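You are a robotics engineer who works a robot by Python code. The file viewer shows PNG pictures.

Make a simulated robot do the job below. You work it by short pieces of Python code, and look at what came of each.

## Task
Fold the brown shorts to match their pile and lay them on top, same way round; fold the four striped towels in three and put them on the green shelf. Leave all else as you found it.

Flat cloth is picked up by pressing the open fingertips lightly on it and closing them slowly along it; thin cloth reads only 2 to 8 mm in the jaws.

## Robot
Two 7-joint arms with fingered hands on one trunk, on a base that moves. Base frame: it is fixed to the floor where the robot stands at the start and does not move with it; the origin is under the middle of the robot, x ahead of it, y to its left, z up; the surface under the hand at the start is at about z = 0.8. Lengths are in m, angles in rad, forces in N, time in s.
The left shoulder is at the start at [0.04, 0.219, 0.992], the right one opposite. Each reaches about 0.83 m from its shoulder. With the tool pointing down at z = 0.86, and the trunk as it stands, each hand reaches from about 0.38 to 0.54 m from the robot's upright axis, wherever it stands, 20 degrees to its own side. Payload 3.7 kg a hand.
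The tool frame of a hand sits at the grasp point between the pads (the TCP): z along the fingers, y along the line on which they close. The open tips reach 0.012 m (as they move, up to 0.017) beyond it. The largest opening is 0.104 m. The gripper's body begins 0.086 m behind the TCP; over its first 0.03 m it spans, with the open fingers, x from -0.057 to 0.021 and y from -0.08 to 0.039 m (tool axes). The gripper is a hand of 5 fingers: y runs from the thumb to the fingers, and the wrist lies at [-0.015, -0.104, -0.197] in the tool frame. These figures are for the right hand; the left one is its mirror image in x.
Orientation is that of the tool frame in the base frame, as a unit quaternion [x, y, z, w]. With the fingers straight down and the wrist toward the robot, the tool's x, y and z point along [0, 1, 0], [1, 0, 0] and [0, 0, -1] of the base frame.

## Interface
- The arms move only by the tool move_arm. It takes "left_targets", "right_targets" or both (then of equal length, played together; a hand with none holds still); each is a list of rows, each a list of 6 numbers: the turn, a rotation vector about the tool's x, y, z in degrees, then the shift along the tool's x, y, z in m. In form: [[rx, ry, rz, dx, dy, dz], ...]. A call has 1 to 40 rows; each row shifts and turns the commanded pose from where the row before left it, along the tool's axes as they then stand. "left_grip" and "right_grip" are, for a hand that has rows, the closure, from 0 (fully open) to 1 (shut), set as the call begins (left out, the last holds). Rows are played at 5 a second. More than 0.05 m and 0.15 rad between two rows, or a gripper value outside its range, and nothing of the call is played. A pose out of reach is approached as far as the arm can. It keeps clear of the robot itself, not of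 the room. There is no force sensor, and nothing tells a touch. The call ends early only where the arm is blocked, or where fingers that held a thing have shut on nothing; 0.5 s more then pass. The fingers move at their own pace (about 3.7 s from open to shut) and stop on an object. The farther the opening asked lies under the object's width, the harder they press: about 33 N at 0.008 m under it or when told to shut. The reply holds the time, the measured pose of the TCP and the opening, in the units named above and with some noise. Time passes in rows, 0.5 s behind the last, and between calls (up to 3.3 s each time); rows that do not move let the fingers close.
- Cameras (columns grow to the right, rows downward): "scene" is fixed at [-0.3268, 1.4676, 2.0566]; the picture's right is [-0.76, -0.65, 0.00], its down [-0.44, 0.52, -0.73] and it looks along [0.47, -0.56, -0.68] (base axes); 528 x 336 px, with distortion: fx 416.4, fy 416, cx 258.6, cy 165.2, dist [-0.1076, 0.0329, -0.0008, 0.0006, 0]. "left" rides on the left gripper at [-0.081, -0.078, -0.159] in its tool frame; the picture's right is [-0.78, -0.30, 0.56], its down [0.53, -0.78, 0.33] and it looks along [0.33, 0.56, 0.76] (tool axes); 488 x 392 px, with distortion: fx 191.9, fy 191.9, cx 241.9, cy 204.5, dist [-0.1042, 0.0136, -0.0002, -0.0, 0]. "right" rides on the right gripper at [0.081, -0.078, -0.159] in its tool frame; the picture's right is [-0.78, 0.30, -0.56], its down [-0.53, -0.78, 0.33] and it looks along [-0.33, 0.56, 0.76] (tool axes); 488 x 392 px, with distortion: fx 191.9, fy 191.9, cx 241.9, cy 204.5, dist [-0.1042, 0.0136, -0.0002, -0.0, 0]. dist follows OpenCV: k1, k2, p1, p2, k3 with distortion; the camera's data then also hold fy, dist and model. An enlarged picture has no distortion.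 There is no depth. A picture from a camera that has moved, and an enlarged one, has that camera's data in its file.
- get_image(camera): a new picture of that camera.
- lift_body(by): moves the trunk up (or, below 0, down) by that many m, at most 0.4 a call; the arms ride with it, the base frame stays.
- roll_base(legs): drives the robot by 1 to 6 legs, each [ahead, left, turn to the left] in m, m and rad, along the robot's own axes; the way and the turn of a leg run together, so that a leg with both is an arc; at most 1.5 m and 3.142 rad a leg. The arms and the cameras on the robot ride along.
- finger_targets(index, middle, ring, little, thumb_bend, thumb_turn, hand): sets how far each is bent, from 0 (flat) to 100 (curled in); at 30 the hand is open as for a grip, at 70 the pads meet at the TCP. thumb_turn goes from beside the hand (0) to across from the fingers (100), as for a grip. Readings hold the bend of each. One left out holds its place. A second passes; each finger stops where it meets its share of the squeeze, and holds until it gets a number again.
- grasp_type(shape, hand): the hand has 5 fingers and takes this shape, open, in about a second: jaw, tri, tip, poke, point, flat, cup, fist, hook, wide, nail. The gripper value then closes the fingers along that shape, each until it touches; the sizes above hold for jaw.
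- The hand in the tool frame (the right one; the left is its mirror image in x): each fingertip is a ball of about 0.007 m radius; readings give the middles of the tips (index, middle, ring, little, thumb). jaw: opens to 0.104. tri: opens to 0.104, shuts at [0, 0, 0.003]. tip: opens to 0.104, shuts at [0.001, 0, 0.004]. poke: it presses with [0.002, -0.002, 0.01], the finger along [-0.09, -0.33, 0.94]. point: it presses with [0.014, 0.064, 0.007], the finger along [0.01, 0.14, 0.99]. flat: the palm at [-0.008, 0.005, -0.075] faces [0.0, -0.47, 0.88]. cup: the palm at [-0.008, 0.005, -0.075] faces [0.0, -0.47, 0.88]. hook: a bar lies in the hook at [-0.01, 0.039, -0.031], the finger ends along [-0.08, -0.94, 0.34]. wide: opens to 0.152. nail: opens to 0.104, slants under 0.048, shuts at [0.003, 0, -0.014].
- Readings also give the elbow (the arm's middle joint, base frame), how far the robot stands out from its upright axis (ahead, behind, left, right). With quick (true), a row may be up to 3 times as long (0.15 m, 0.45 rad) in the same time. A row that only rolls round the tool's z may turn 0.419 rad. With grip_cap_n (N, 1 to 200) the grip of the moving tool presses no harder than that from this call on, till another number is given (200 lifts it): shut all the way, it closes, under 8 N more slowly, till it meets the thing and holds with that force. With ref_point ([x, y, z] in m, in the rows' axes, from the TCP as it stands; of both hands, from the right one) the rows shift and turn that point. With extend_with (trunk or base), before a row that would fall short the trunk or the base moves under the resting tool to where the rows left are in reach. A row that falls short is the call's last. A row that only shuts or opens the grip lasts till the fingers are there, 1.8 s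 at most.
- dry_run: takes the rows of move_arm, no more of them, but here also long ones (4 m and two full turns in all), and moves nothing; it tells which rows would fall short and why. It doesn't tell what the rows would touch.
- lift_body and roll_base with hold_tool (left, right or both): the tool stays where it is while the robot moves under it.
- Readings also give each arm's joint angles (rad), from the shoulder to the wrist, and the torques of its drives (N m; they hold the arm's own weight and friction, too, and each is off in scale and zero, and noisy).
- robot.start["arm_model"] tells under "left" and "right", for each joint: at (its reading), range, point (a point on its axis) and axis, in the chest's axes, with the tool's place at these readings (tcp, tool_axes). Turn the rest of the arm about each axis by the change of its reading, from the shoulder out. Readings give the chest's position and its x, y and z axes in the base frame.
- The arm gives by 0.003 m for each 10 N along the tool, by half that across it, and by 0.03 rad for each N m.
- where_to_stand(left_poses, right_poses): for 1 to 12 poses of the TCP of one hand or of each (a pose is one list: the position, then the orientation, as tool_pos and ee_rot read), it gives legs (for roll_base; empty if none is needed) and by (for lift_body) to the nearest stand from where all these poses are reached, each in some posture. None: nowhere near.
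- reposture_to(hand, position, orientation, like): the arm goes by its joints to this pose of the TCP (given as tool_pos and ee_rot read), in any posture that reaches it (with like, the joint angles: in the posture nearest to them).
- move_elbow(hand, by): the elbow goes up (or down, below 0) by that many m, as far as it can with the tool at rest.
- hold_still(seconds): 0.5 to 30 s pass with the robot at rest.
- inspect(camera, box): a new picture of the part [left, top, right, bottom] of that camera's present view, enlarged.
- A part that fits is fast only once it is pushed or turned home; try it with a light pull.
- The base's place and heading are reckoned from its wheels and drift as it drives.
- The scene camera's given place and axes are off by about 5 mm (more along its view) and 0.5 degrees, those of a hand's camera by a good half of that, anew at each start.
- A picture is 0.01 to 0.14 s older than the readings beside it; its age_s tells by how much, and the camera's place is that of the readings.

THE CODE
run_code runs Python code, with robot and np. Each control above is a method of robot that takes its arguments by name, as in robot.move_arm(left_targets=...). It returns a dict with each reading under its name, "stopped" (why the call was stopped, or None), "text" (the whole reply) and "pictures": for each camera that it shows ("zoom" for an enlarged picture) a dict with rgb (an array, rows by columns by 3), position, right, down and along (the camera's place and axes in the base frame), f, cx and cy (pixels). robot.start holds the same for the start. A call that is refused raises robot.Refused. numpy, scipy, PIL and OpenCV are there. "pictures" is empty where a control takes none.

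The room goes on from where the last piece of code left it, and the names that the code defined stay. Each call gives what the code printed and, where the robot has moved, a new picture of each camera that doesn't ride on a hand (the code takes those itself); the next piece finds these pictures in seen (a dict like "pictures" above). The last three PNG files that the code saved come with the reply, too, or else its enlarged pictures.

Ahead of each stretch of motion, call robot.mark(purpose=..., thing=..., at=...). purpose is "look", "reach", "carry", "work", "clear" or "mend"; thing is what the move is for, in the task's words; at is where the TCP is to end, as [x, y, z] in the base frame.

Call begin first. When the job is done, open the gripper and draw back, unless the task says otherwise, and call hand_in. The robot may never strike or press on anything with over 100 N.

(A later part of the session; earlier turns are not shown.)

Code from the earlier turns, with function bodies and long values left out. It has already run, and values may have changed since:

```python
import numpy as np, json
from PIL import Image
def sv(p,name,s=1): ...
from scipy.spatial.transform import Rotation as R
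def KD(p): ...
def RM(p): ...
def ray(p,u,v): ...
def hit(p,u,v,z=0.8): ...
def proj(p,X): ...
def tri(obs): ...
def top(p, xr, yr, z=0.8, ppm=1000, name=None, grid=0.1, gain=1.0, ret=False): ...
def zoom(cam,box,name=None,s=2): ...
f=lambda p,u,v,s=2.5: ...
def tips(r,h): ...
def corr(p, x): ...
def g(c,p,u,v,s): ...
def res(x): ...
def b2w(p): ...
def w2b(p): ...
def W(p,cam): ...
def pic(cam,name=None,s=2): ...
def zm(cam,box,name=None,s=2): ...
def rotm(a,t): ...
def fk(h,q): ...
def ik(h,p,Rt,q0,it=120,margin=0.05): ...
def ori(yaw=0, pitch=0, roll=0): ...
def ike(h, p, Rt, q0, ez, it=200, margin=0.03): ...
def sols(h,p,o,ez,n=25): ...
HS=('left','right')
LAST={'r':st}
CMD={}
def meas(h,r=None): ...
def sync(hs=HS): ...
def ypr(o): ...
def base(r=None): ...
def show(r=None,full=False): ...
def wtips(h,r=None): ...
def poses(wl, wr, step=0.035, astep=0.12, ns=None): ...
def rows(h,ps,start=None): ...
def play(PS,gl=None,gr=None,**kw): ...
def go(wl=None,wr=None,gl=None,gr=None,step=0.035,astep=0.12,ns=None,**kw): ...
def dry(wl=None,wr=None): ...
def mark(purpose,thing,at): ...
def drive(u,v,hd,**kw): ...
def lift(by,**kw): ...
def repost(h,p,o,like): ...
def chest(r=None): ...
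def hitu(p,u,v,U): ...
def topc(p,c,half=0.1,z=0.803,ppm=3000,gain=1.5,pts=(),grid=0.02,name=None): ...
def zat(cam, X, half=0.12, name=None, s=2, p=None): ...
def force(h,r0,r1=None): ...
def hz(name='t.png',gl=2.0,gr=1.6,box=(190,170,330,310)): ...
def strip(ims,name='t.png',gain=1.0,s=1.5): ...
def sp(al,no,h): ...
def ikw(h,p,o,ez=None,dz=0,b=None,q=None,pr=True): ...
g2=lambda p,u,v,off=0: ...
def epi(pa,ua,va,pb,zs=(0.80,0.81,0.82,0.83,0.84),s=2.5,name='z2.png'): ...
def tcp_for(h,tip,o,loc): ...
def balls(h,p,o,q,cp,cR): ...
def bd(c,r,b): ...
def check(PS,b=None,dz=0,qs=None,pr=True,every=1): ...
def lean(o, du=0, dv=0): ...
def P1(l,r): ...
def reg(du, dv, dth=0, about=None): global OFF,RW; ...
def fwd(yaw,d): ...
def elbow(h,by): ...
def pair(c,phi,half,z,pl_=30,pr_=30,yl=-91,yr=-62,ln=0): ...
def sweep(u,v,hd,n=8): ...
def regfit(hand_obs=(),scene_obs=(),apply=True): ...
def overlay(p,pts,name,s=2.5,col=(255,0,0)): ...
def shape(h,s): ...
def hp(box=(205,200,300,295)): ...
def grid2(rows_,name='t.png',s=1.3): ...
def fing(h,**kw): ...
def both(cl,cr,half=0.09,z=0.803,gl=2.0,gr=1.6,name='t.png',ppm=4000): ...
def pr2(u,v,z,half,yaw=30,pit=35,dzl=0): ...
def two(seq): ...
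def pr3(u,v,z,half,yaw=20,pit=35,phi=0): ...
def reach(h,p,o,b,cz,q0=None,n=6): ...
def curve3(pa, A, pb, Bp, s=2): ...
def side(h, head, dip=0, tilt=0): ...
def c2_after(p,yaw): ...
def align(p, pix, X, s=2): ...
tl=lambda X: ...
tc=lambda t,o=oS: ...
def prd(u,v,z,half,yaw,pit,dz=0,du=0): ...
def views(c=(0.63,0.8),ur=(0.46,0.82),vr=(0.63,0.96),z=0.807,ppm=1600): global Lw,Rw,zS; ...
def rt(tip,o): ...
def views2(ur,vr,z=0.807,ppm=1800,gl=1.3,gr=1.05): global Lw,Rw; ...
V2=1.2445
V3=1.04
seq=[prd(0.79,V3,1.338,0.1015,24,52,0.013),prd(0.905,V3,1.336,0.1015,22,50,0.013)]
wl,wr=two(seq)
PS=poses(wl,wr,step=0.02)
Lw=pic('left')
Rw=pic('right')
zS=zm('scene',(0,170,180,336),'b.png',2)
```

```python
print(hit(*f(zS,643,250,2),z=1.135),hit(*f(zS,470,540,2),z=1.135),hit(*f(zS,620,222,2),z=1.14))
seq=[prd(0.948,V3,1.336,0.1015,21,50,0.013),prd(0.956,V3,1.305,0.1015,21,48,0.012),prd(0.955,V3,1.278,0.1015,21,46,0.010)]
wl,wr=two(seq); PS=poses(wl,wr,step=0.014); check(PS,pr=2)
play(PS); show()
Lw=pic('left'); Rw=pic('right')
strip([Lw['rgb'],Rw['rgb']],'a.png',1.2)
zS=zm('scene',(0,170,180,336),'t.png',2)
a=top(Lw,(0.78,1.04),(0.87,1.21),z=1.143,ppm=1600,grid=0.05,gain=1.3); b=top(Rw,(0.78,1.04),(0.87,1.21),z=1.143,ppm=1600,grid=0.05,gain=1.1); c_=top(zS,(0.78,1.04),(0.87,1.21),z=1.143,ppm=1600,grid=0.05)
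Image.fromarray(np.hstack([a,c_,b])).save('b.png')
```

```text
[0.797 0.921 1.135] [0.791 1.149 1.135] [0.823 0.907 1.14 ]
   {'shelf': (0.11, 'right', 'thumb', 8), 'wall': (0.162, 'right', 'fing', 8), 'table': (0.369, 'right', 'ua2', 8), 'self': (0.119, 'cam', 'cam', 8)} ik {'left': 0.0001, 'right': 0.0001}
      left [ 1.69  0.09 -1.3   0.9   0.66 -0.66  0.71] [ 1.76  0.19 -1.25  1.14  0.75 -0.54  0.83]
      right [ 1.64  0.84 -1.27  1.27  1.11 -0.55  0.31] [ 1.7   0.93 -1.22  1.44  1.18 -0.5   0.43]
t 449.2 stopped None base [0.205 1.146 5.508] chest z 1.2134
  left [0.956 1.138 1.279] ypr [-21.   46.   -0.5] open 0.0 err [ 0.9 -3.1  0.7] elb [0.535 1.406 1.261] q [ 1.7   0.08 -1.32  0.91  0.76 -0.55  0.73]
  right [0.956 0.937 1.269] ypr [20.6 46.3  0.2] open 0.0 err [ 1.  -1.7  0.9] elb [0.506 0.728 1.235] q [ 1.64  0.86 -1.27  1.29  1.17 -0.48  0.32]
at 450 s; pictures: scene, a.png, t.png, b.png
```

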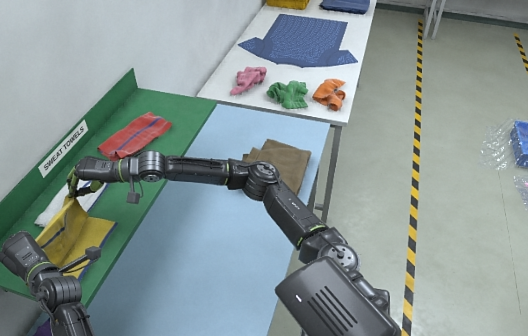

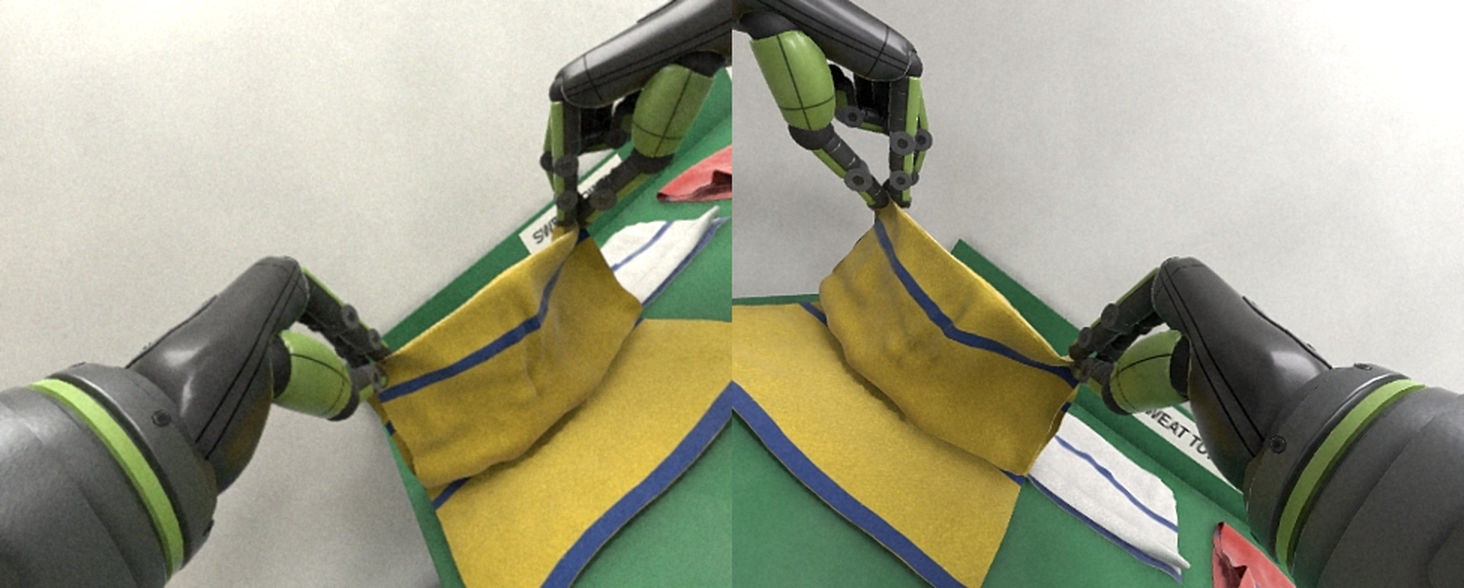

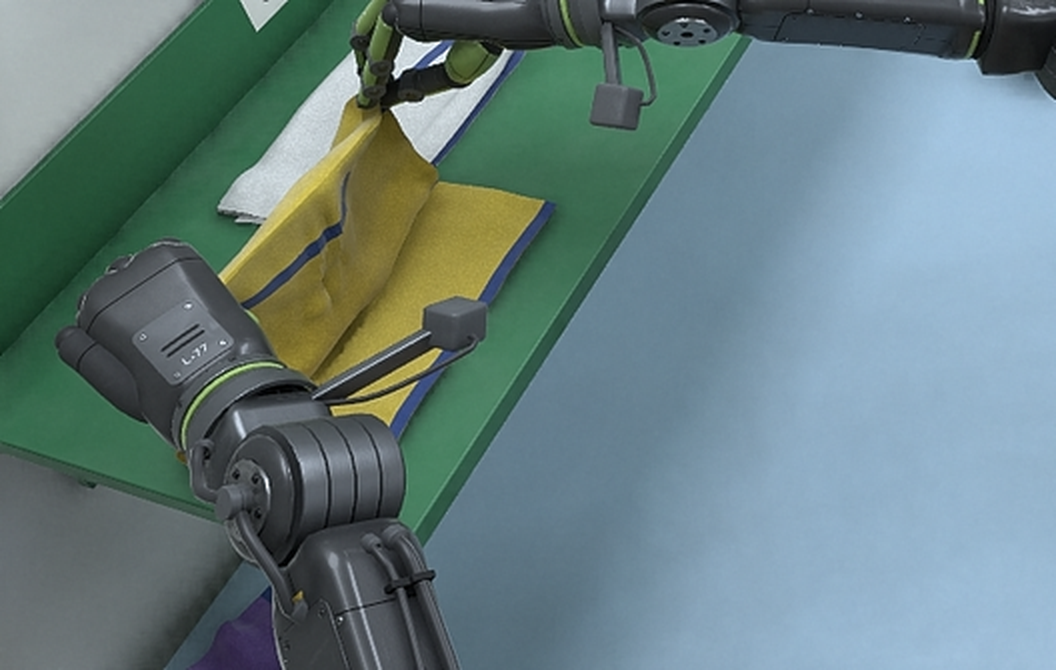

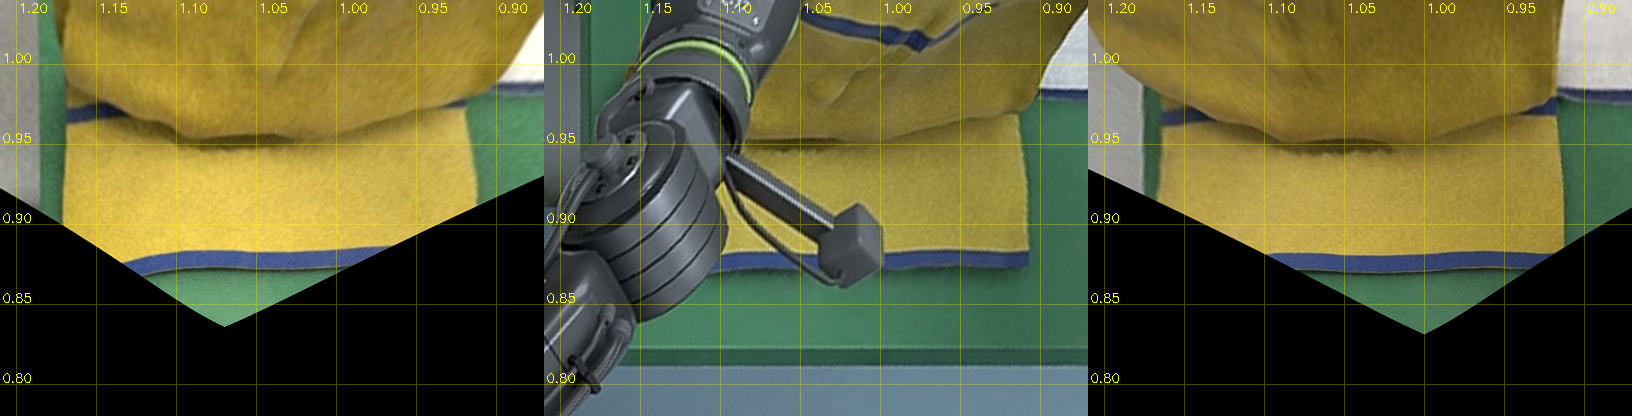

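```python
seq=[prd(0.905,V3,1.345,0.1015,22,52,0.013),prd(0.845,V3,1.425,0.1015,23,57,0.013),prd(0.785,V3,1.425,0.1015,24,57,0.013),prd(0.78,V3,1.385,0.1015,24,55,0.013),prd(0.80,V3,1.372,0.1015,24,54,0.013),prd(0.882,V3,1.366,0.1015,22,53,0.013)]
wl,wr=two(seq); PS=poses(wl,wr,step=[0.022,0.022,0.015,0.014,0.014,0.014]); check(PS,pr=2)
mark('mend','yellow striped towel',wl[-1][0])
play(PS); show()
Lw=pic('left'); Rw=pic('right')
strip([Lw['rgb'],Rw['rgb']],'a.png',1.2)
zS=zm('scene',(0,170,180,336),'t.png',2)
```

```text
{'shelf': (0.124, 'right', 'thumb', 0), 'wall': (0.175, 'left', 'tips', 0), 'table': (0.371, 'right', 'ua2', 0), 'self': (0.122, 'cam', 'cam', 0)} ik {'left': 0.0003, 'right': 0.0003}
      left [ 1.71  0.14 -1.3   1.01  0.56 -0.98  0.79] [ 1.85  0.4  -1.15  1.74  0.7  -0.58  1.07]
      right [ 1.65  0.88 -1.26  1.35  1.03 -0.72  0.37] [ 1.82  1.22 -1.1   1.94  1.13 -0.5   0.69]
t 454.8 stopped None base [0.205 1.146 5.508] chest z 1.2127
  left [0.883 1.139 1.367] ypr [-21.9  52.8  -0.3] open 0.0 err [ 1.2 -2.7  0.9] elb [0.522 1.453 1.284] q [ 1.78  0.23 -1.24  1.29  0.61 -0.74  0.93]
  right [0.883 0.938 1.354] ypr [21.6 53.   0.3] open 0.0 err [ 1.1 -0.9  1. ] elb [0.47  0.694 1.249] q [ 1.73  1.   -1.2   1.57  1.07 -0.58  0.51]
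at 455 s; pictures: scene, a.png, t.png
```

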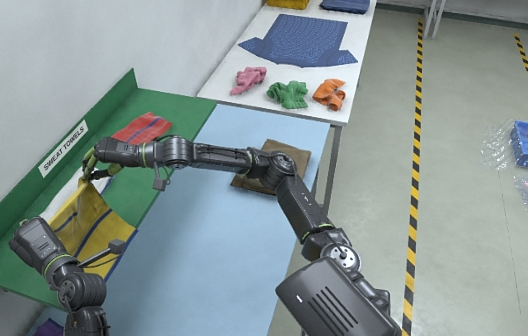

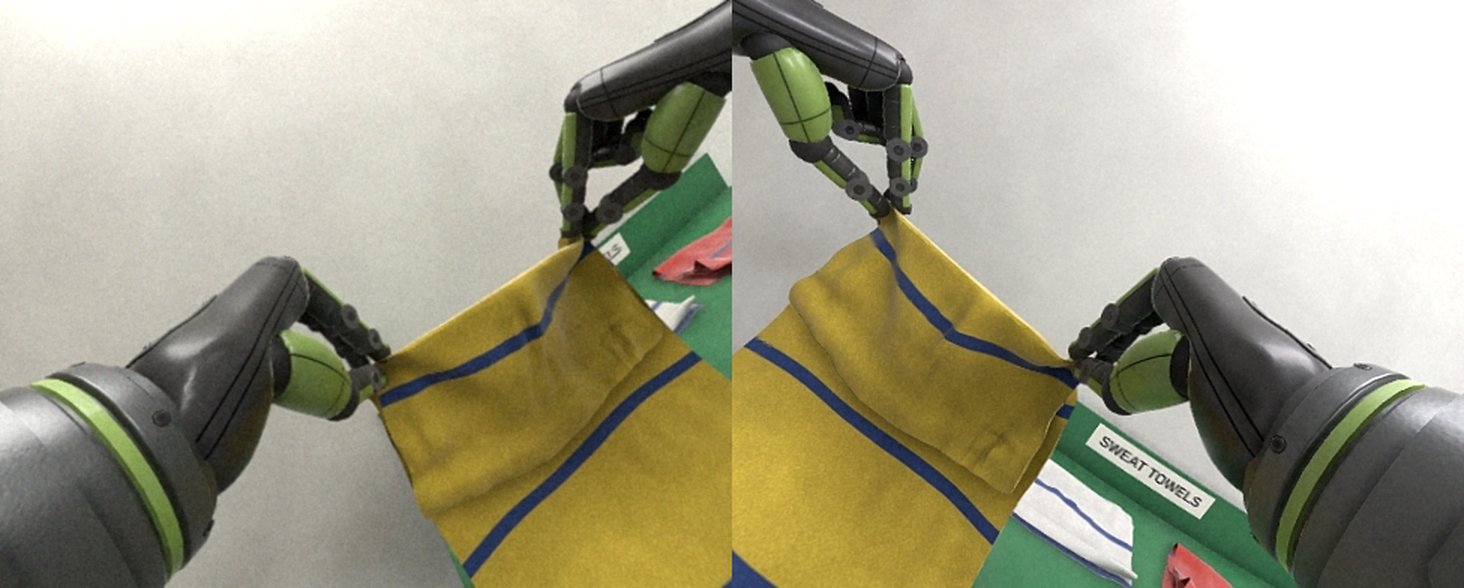

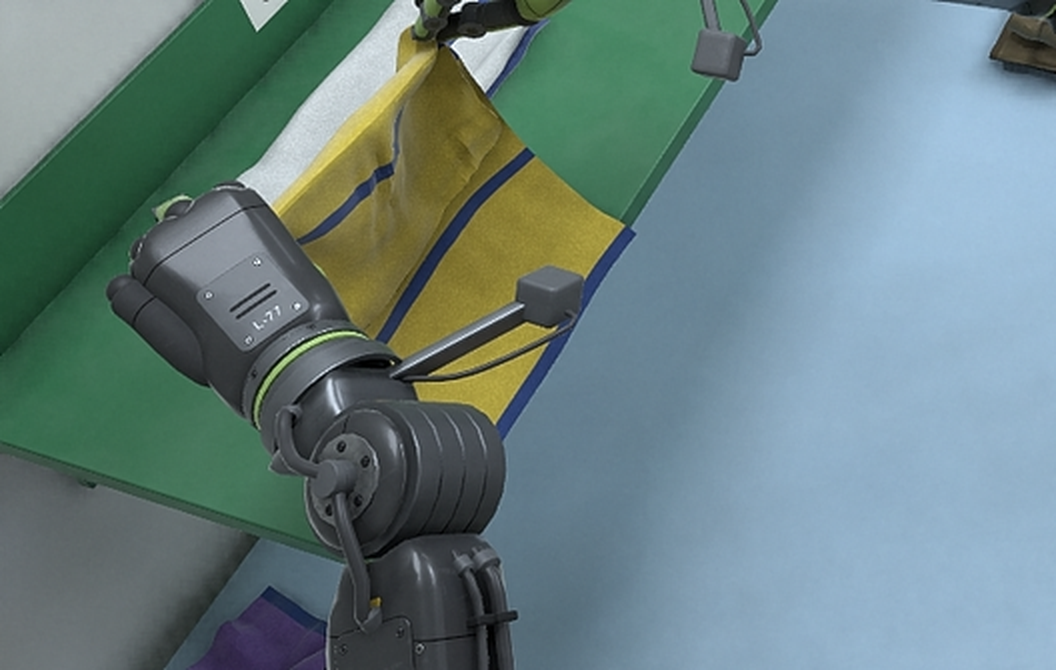

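```python
seq=[prd(0.935,V3,1.325,0.1015,21,50,0.012),prd(0.972,V3,1.292,0.1015,21,47,0.011)]
wl,wr=two(seq); PS=poses(wl,wr,step=0.014); check(PS,pr=2)
mark('work','yellow striped towel',wl[-1][0])
play(PS); show()
Lw=pic('left'); Rw=pic('right')
zS=zm('scene',(0,170,180,336),'t.png',2)
def sv3(ur=(0.78,1.04),vr=(0.87,1.21),z=1.143,zs=None):
    a=top(Lw,ur,vr,z=z,ppm=1600,grid=0.05,gain=1.3); b=top(Rw,ur,vr,z=z,ppm=1600,grid=0.05,gain=1.1); c_=top(zS,ur,vr,z=zs or z,ppm=1600,grid=0.05)
    Image.fromarray(np.hstack([a,c_,b])).save('b.png')
sv3()
```

```text
{'shelf': (0.122, 'right', 'thumb', 8), 'wall': (0.146, 'right', 'fing', 8), 'table': (0.372, 'right', 'ua2', 8), 'self': (0.12, 'cam', 'cam', 8)} ik {'left': 0.0003, 'right': 0.0002}
      left [ 1.74  0.03 -1.34  0.76  0.61 -0.71  0.62] [ 1.76  0.23 -1.25  1.26  0.86 -0.48  0.91]
      right [ 1.67  0.79 -1.29  1.18  1.06 -0.57  0.22] [ 1.71  0.98 -1.21  1.54  1.25 -0.47  0.51]
t 457.6 stopped None base [0.205 1.146 5.508] chest z 1.2132
  left [0.973 1.138 1.293] ypr [-21.4  47.1   0.1] open 0.0 err [ 1.  -3.   1.1] elb [0.536 1.385 1.269] q [ 1.73  0.01 -1.3   0.74  0.86 -0.48  0.59]
  right [0.973 0.938 1.282] ypr [21.  47.1  0.1] open 0.0 err [ 0.6 -1.   1.4] elb [0.516 0.742 1.243] q [ 1.67  0.8  -1.29  1.17  1.28 -0.46  0.2 ]
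at 458 s; pictures: scene, t.png, b.png
```

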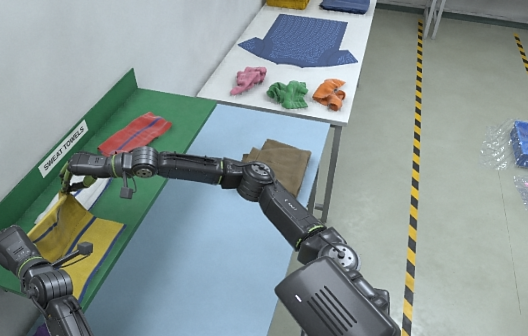

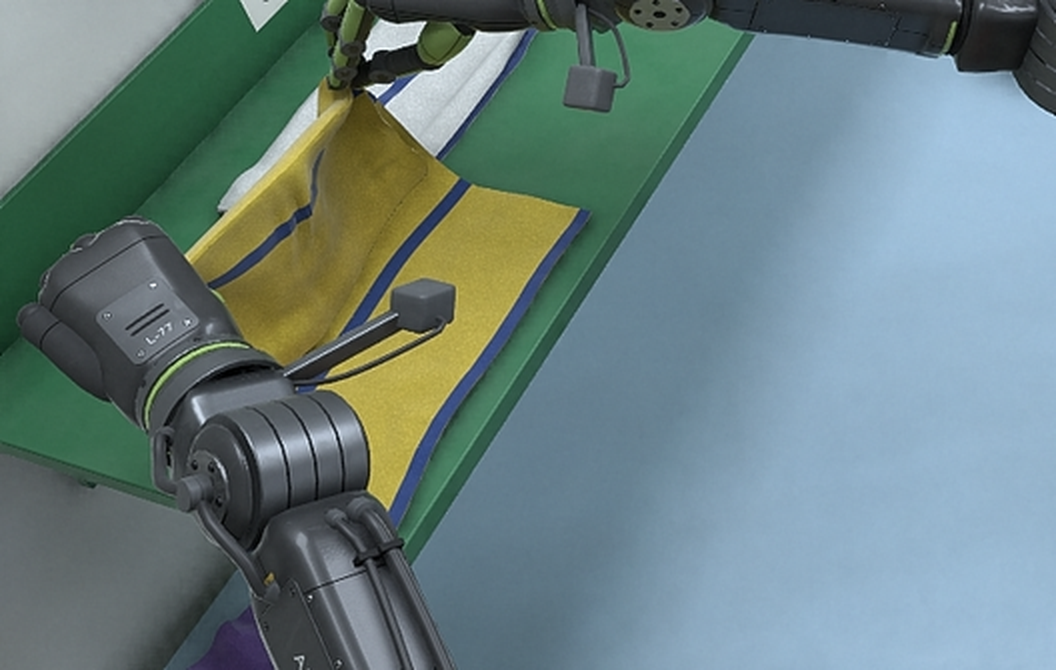

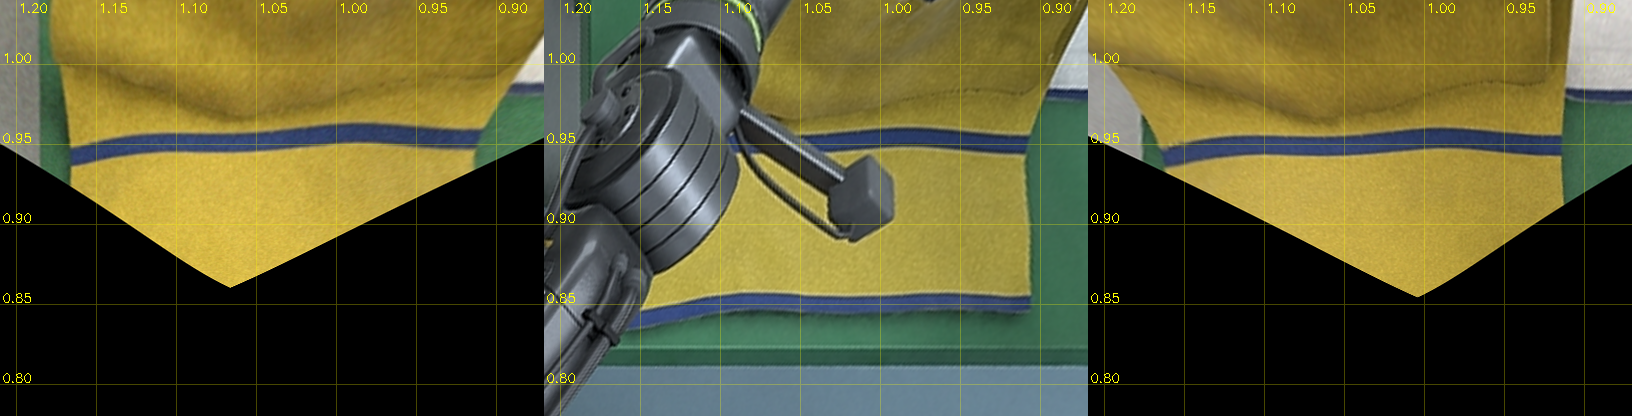

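```python
V3=1.042
seq=[prd(0.95,V3,1.266,0.1015,21,45,0.010,0.004),prd(0.90,V3,1.221,0.1015,21,39,0.007,0.008),prd(0.850,V3,1.168,0.1015,21,30,0.0,0.012)]
wl,wr=two(seq); PS=poses(wl,wr,step=0.016); check(PS,pr=2)
mark('work','yellow striped towel',wl[-1][0])
play(PS); show()
Lw=pic('left'); Rw=pic('right')
strip([Lw['rgb'],Rw['rgb']],'a.png',1.2)
zS=zm('scene',(0,190,160,336),'t.png',2)
sv3(zs=1.15)
```

```text
{'shelf': (0.013, 'right', 'tips', 12), 'wall': (0.151, 'right', 'fing', 0), 'table': (0.358, 'right', 'elbow', 12), 'self': (0.103, 'cam', 'cam', 12)} ik {'left': 0.0003, 'right': 0.0003}
      left [ 1.59  0.07 -1.35  0.85  0.66 -0.94  0.66] [ 1.71  0.3  -1.31  1.48  0.8  -0.52  0.92]
      right [ 1.59  0.82 -1.35  1.22  1.06 -0.73  0.27] [ 1.66  1.05 -1.3   1.69  1.22 -0.47  0.56]
t 460.7 stopped None base [0.205 1.146 5.508] chest z 1.2144
  left [0.849 1.141 1.17 ] ypr [-21.1  30.5  -0. ] open 0.0 err [-0.6 -2.9  2.2] elb [0.525 1.47  1.229] q [ 1.6   0.29 -1.38  1.47  0.71 -0.92  0.94]
  right [0.862 0.94  1.169] ypr [20.8 30.2  0.1] open 0.0 err [-0.4 -0.1  1.4] elb [0.462 0.685 1.218] q [ 1.56  1.05 -1.31  1.69  1.08 -0.74  0.55]
at 461 s; pictures: scene, a.png, t.png, b.png
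```

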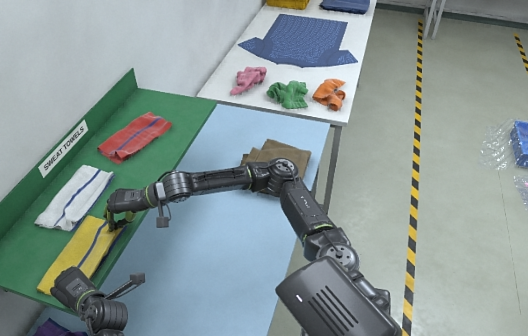

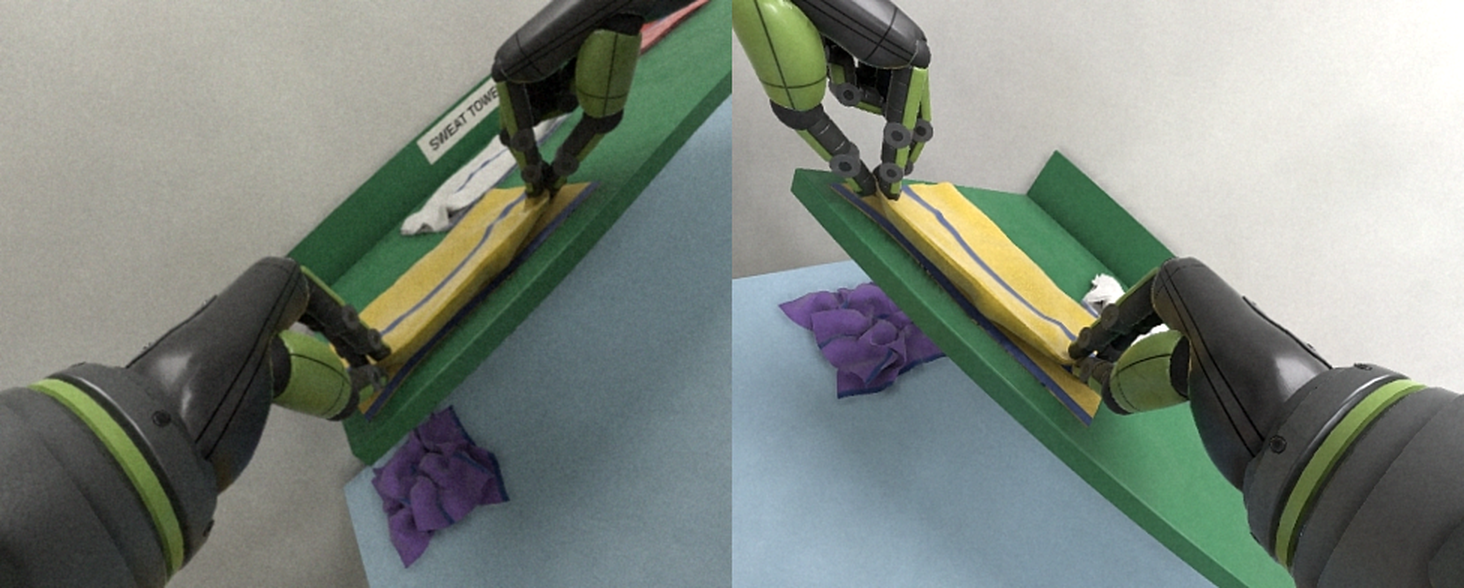

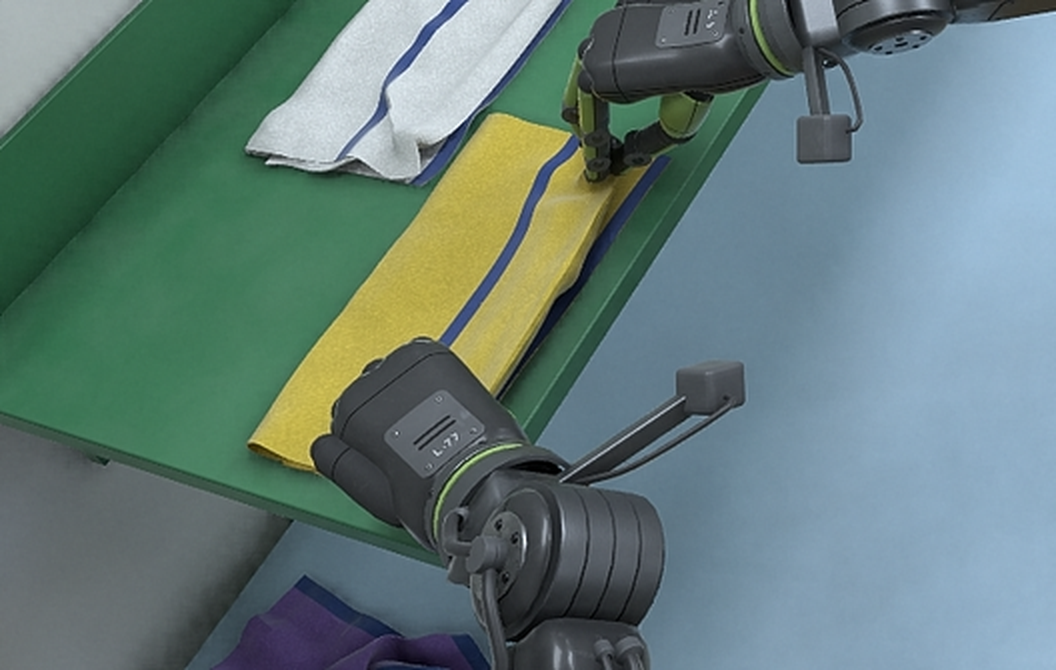

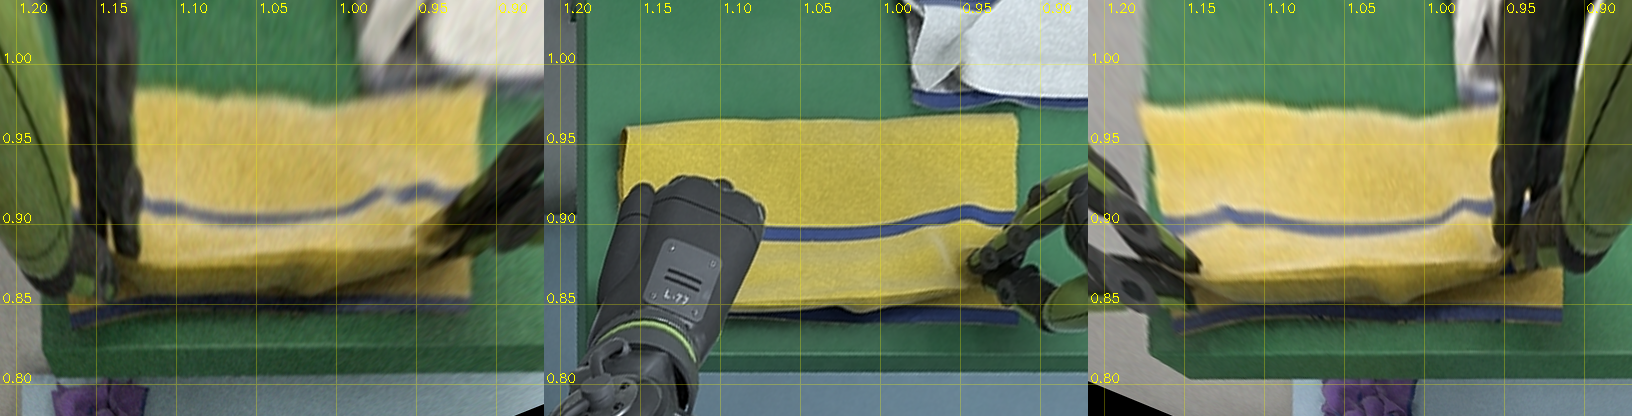

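```python
pl,ol=CMD['left']; prr,orr=CMD['right']
mark('clear','yellow striped towel',pl+[-0.02,0,0.035])
wl=[(pl+[-0.017,0.003,0.005],ori(-21,19)),(pl+[-0.019,0.003,0.032],ori(-21,12))]
wr=[(prr+[-0.020,-0.003,0.005],ori(21,19)),(prr+[-0.022,-0.003,0.032],ori(21,12))]
check(poses(wl,wr,ns=[6,3]))
go(wl,wr,gl=0.68,gr=0.68,ns=[6,3]); show()
Lw=pic('left'); Rw=pic('right')
strip([Lw['rgb'],Rw['rgb']],'a.png',1.1)
zS=zm('scene',(0,150,190,336),'t.png',2)
zL=zat('left',(1.02,1.24,0.81),0.15)
top(zL,(0.88,1.17),(1.06,1.40),z=0.812,ppm=3000,grid=0.05,gain=2.0,name='b.png')
```

```text
{'shelf': (0.014, 'right', 'tips', 0), 'wall': (0.242, 'right', 'fing', 0), 'table': (0.359, 'right', 'elbow', 0), 'self': (0.08, 'cam', 'cam', 8)} ik {'left': 0.0, 'right': 0.0003}
t 463.8 stopped None base [0.205 1.146 5.508] chest z 1.214
  left [0.831 1.146 1.201] ypr [-21.3  12.3   0.2] open 0.0333 err [-0.3 -0.1  1.1] elb [0.528 1.433 1.279] q [ 1.76  0.17 -1.32  1.21  1.16 -1.18  0.63]
  right [0.841 0.937 1.201] ypr [21.1 12.   0.1] open 0.0336 err [ 0.6 -0.   0.6] elb [0.489 0.714 1.26 ] q [ 1.77  0.92 -1.34  1.49  1.39 -1.15  0.34]
at 464 s; pictures: scene, a.png, t.png, b.png
```

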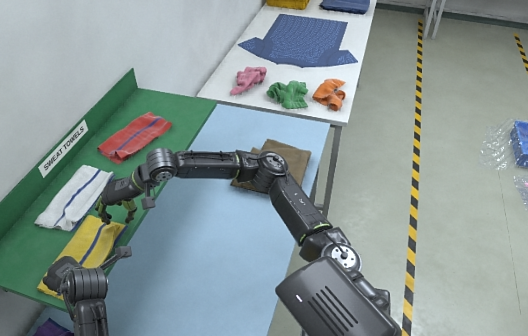

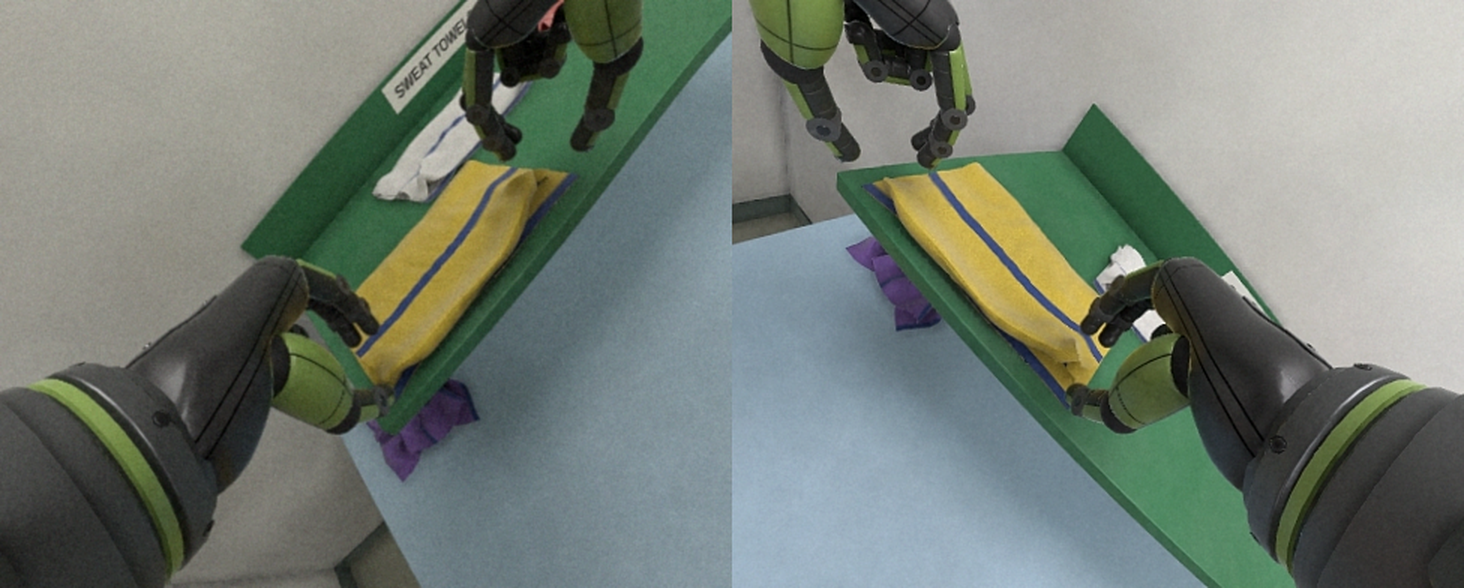

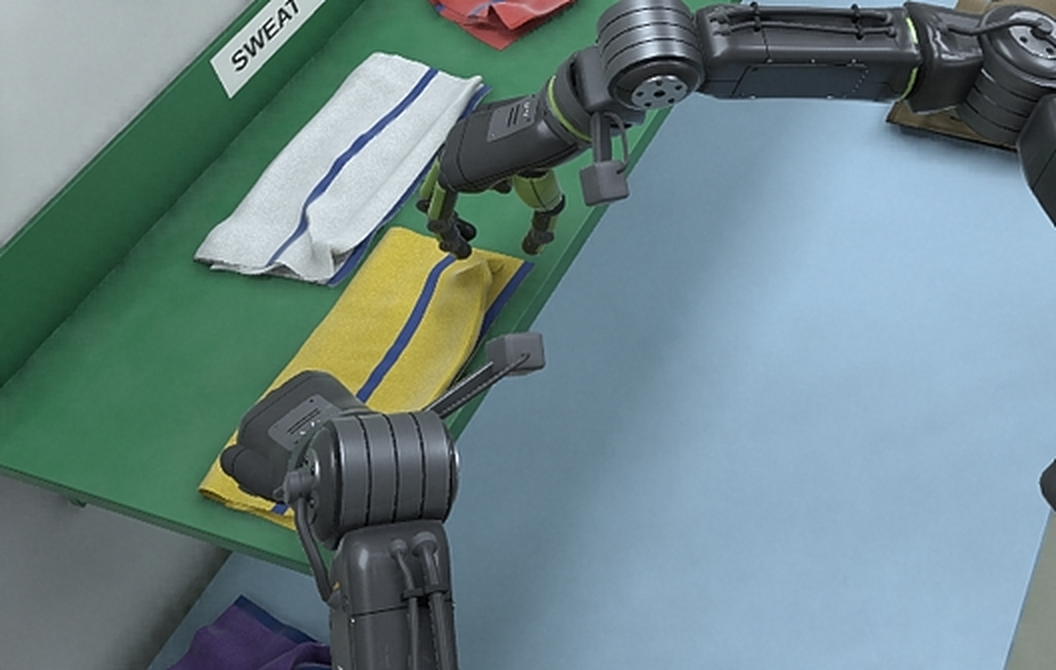

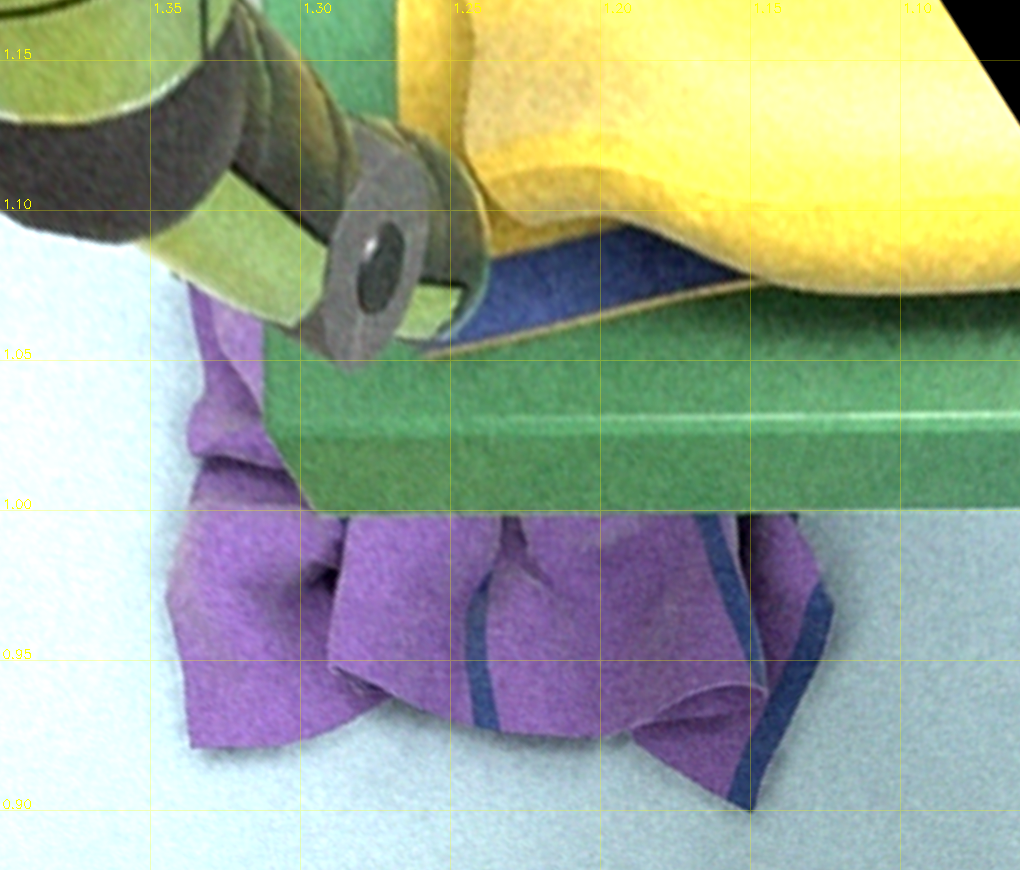

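```python
def sim_base(B):
    b=base(); Rz=R.from_euler('z',B[2]-b[2],degrees=True)
    return {h:(Rz.apply(CMD[h][0]-[b[0],b[1],0])+[B[0],B[1],0],Rz*CMD[h][1]) for h in HS}
B=(0.265,1.075,-6); sweep(*B); print(np.hypot(B[0]-0.463,B[1]-1.36))
keep=dict(CMD); CMD.update(sim_base(B)); print(CMD['left'][0],CMD['right'][0])
wl=[((0.77,1.09,1.215),ori(-32,14)),((0.745,1.24,1.16),ori(-32,14)),((0.80,1.325,1.02),ori(-34,8)),((0.90,1.33,0.895),ori(-38,2)),((0.944,1.319,0.845),ori(-40,-1))]
PS=poses(wl,None); qs,_,_=check(PS,b=B,pr=2)
CMD['left']=PS['left'][-1]
wl=[((0.944,1.319,0.811),None),((0.87,1.30,0.811),ori(-28,-1)),((0.80,1.23,0.811),ori(-8,-1)),((0.755,1.12,0.811),ori(15,-1)),((0.735,1.04,0.811),ori(28,-1))]
qs,_,_=check(poses(wl,None),b=B,qs=qs,pr=2)
CMD.update(keep)
```

```text
{'shelf': (0.043, 'left', 'tips', 0.0), 'wall': (0.204, 'left', 'fing', 1.0), 'table': (0.381, 'right', 'ua2', 0.125), 'chest': (np.float64(0.045), 1.0)}
0.34702881724721374
[0.879 0.95  1.2  ] [0.846 0.743 1.2  ]
   {'shelf': (0.043, 'right', 'tips', 0), 'wall': (0.129, 'left', 'fing', 22), 'table': (0.097, 'left', 'palm', 22), 'self': (0.103, 'cam', 'cam', 0)} ik {'left': 0.0002, 'right': 0.0001}
      left [ 1.18  0.26 -1.38  0.71  1.16 -1.33 -0.72] [ 1.76  1.31 -1.17  2.16  1.77 -0.74  0.83]
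      right [ 1.76  0.91 -1.35  1.48  1.39 -1.15  0.34] [ 1.76  0.91 -1.35  1.48  1.39 -1.15  0.34]
   {'shelf': (0.043, 'right', 'tips', 0), 'wall': (0.129, 'left', 'fing', 0), 'table': (0.063, 'left', 'palm', 13), 'self': (0.281, 'cam', 'thumb', 13)} ik {'left': 0.0001, 'right': 0.0001}
      left [ 0.92  0.17 -1.56  0.58  0.34 -1.76 -0.84] [ 1.14  0.88 -1.29  1.77  1.81 -0.56  1.87]
      right [ 1.76  0.91 -1.35  1.48  1.39 -1.15  0.34] [ 1.76  0.91 -1.35  1.48  1.39 -1.15  0.34]
at 464 s; pictures: none, as the robot has not moved
```

```python
mark('reach','purple striped towel',(0.944,1.319,0.811))
drive(*B,hold_tool='left'); show()
wl=[((0.79,1.25,1.205),ori(-27,12)),((0.795,1.32,1.10),ori(-31,10)),((0.84,1.335,0.97),ori(-35,6)),((0.90,1.33,0.89),ori(-38,2))]
PS=poses(wl,None); check(PS,pr=2); dry(wl,None)
```

```text
t 466.8 stopped None base [ 0.266  1.073 -6.237] chest z 1.2137
  left [0.832 1.146 1.201] ypr [-21.2  12.    0.1] open 0.0333 err [0. 0. 0.] elb [0.589 1.463 1.268] q [ 1.77  0.74 -1.3   1.8   1.18 -1.33  0.82]
  right [0.846 0.742 1.201] ypr [ 9.5 12.   0.1] open 0.0336 err [0. 0. 0.] elb [0.457 0.593 1.26 ] q [ 1.77  0.92 -1.34  1.49  1.4  -1.15  0.34]
   {'shelf': (0.044, 'right', 'tips', 0), 'wall': (0.175, 'left', 'fing', 14), 'table': (0.142, 'left', 'palm', 14), 'self': (0.279, 'cam', 'cam', 0)} ik {'left': 0.0002, 'right': 0.0}
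      left [ 1.22  0.84 -1.43  1.22  1.23 -1.31 -0.39] [ 1.76  1.33 -1.21  1.97  1.66 -0.71  0.76]
      right [ 1.77  0.91 -1.34  1.49  1.39 -1.15  0.34] [ 1.77  0.91 -1.34  1.49  1.39 -1.15  0.34]
every row is in reach
at 467 s; pictures: scene
```

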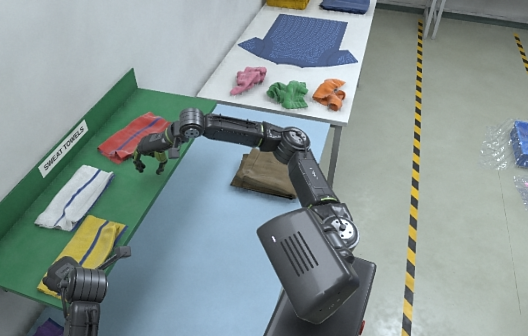

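```python
play(PS); show()
Lw=pic('left','a.png',2)
zL=zat('left',(1.0,1.25,0.81),0.14)
topc(zL,(1.0,1.25),half=0.15,z=0.806,ppm=3000,gain=1.8,grid=0.05,name='b.png')
```

```text
t 471.0 stopped None base [ 0.266  1.073 -6.237] chest z 1.2137
  left [0.902 1.329 0.89 ] ypr [-38.    2.   -0.3] open 0.0333 err [ 1.5 -1.  -0.2] elb [0.55  1.507 1.145] q [ 1.22  0.92 -1.42  1.22  1.66 -0.72 -0.38]
  right [0.846 0.743 1.201] ypr [ 9.5 12.1 -0. ] open 0.0336 err [-0.3  1.1  0.4] elb [0.457 0.593 1.26 ] q [ 1.77  0.92 -1.34  1.49  1.4  -1.15  0.34]
at 471 s; pictures: scene, a.png, b.png
```

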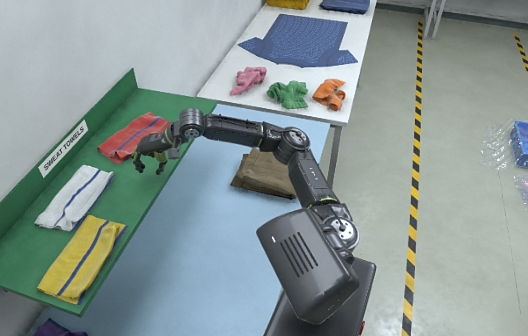

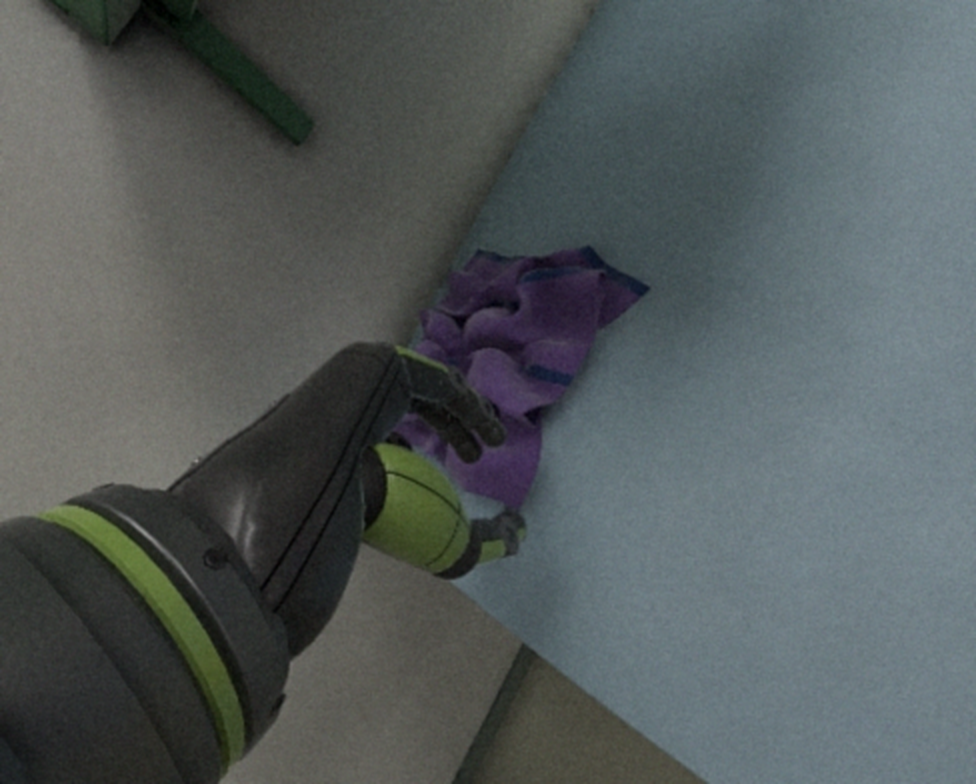

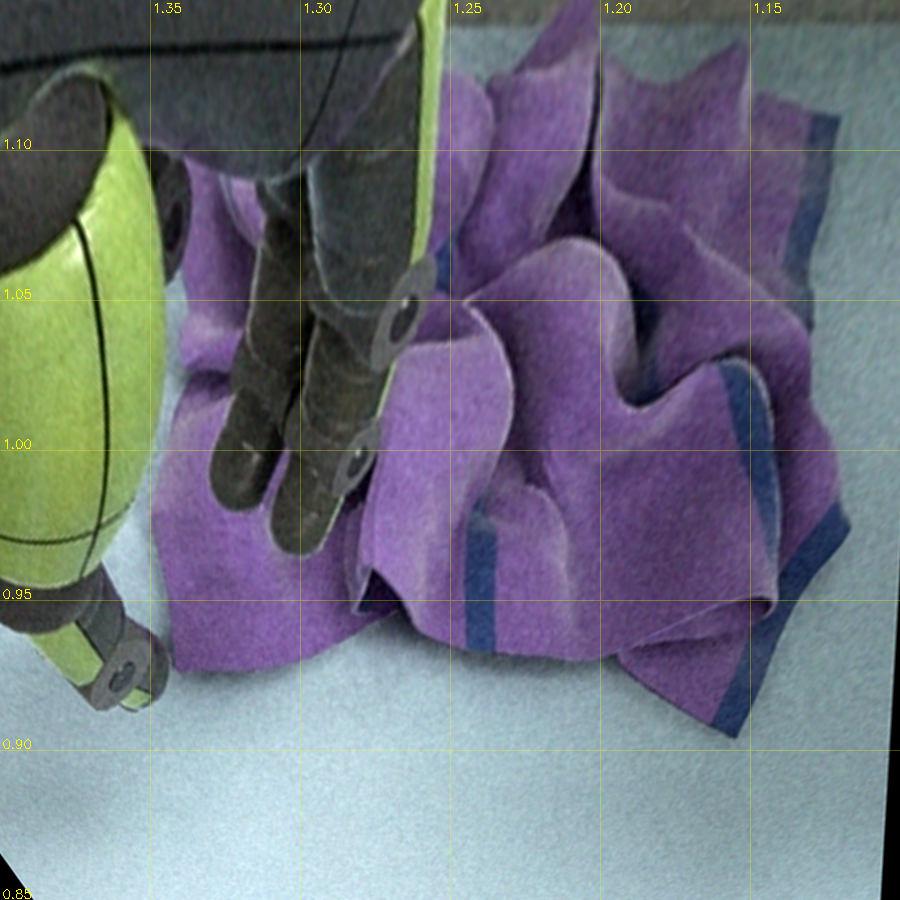

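```python
r0=LAST['r']
wl=[((0.945,1.321,0.845),ori(-38,-1)),((0.949,1.320,0.822),None),((0.949,1.320,0.8108),None)]
check(poses(wl,None),pr=2)
go(wl,None,gl=0.73,ns=[3,2,3]); show(); print(force('left',r0).round(1),wtips('left')[[0,1,4]].round(4))
zL=zm('left',(200,170,330,300),'a.png',2)
```

```text
{'shelf': (0.044, 'right', 'tips', 0), 'wall': (0.124, 'left', 'fing', 2), 'table': (0.063, 'left', 'palm', 3), 'self': (0.489, 'ua2', 'ua2', 3)} ik {'left': 0.0003, 'right': 0.0}
      left [ 1.14  0.56 -1.41  0.61  1.7  -0.77 -0.77] [ 1.2   0.8  -1.34  1.03  1.82 -0.74 -0.49]
      right [ 1.77  0.91 -1.34  1.49  1.39 -1.15  0.34] [ 1.77  0.91 -1.34  1.49  1.39 -1.15  0.34]
t 473.1 stopped None base [ 0.266  1.073 -6.237] chest z 1.2137
  left [0.953 1.318 0.815] ypr [-38.   -0.6  -0.1] open 0.0274 err [ 3.7 -2.2  4.5] elb [0.599 1.412 1.102] q [ 1.14  0.56 -1.31  0.6   1.79 -0.77 -0.77]
  right [0.845 0.742 1.201] ypr [ 9.5 12.1 -0. ] open 0.0336 err [-0.9  0.2  0.5] elb [0.457 0.593 1.26 ] q [ 1.77  0.92 -1.34  1.49  1.4  -1.15  0.34]
[1.4 0.3 4.4] [[0.963 1.298 0.811]
 [0.975 1.312 0.811]
 [0.935 1.332 0.814]]
at 473 s; pictures: scene, a.png
```

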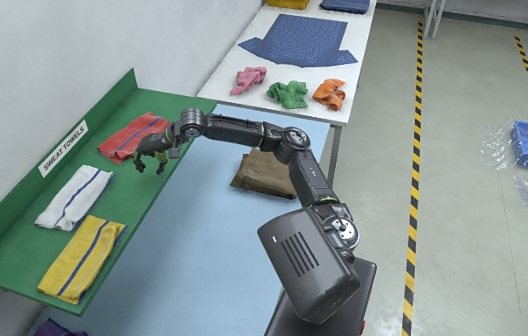

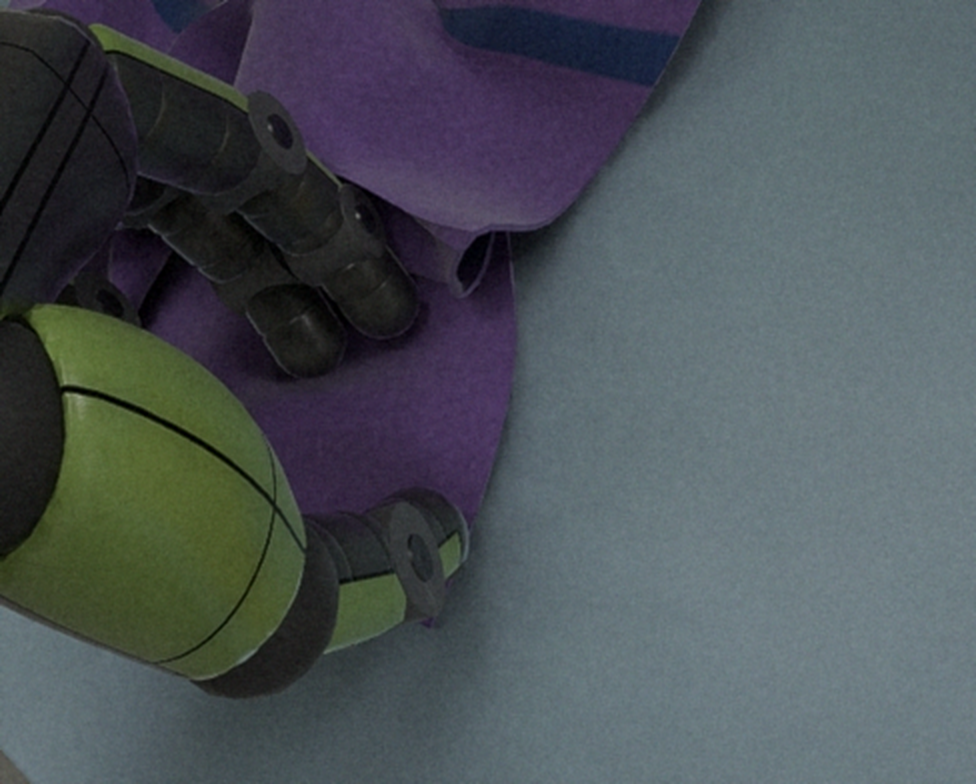

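```python
wl=[((0.885,1.305,0.8103),ori(-28,0.5)),((0.825,1.25,0.8103),ori(-10,0.5))]
mark('carry','purple striped towel',(0.745,1.07,0.81))
check(poses(wl,None))
go(wl,None,step=0.016,astep=0.08); show(); print(force('left',r0).round(1),wtips('left')[[0,1,4]].round(4))
Lw=pic('left','a.png',2)
top(Lw,(0.72,1.16),(1.0,1.44),z=0.808,ppm=2000,gain=1.7,grid=0.05,name='b.png')
```

```text
{'shelf': (0.044, 'right', 'tips', 0), 'wall': (0.157, 'left', 'fing', 0), 'table': (0.062, 'left', 'palm', 1), 'self': (0.471, 'cam', 'cam', 4)} ik {'left': 0.0003, 'right': 0.0}
t 475.8 stopped None base [ 0.266  1.073 -6.237] chest z 1.2141
  left [0.829 1.248 0.814] ypr [-10.2   1.2  -0.1] open 0.0216 err [ 3.5 -1.8  4. ] elb [0.543 1.496 1.104] q [ 1.04  0.86 -1.49  1.65  0.59 -0.85  1.07]
  right [0.846 0.742 1.201] ypr [ 9.5 12.1 -0. ] open 0.0336 err [-0.8  0.5  0.5] elb [0.458 0.593 1.26 ] q [ 1.77  0.92 -1.34  1.49  1.4  -1.15  0.33]
[ 2.2 -0.8  4.8] [[0.842 1.238 0.812]
 [0.848 1.254 0.812]
 [0.814 1.252 0.812]]
at 476 s; pictures: scene, a.png, b.png
```

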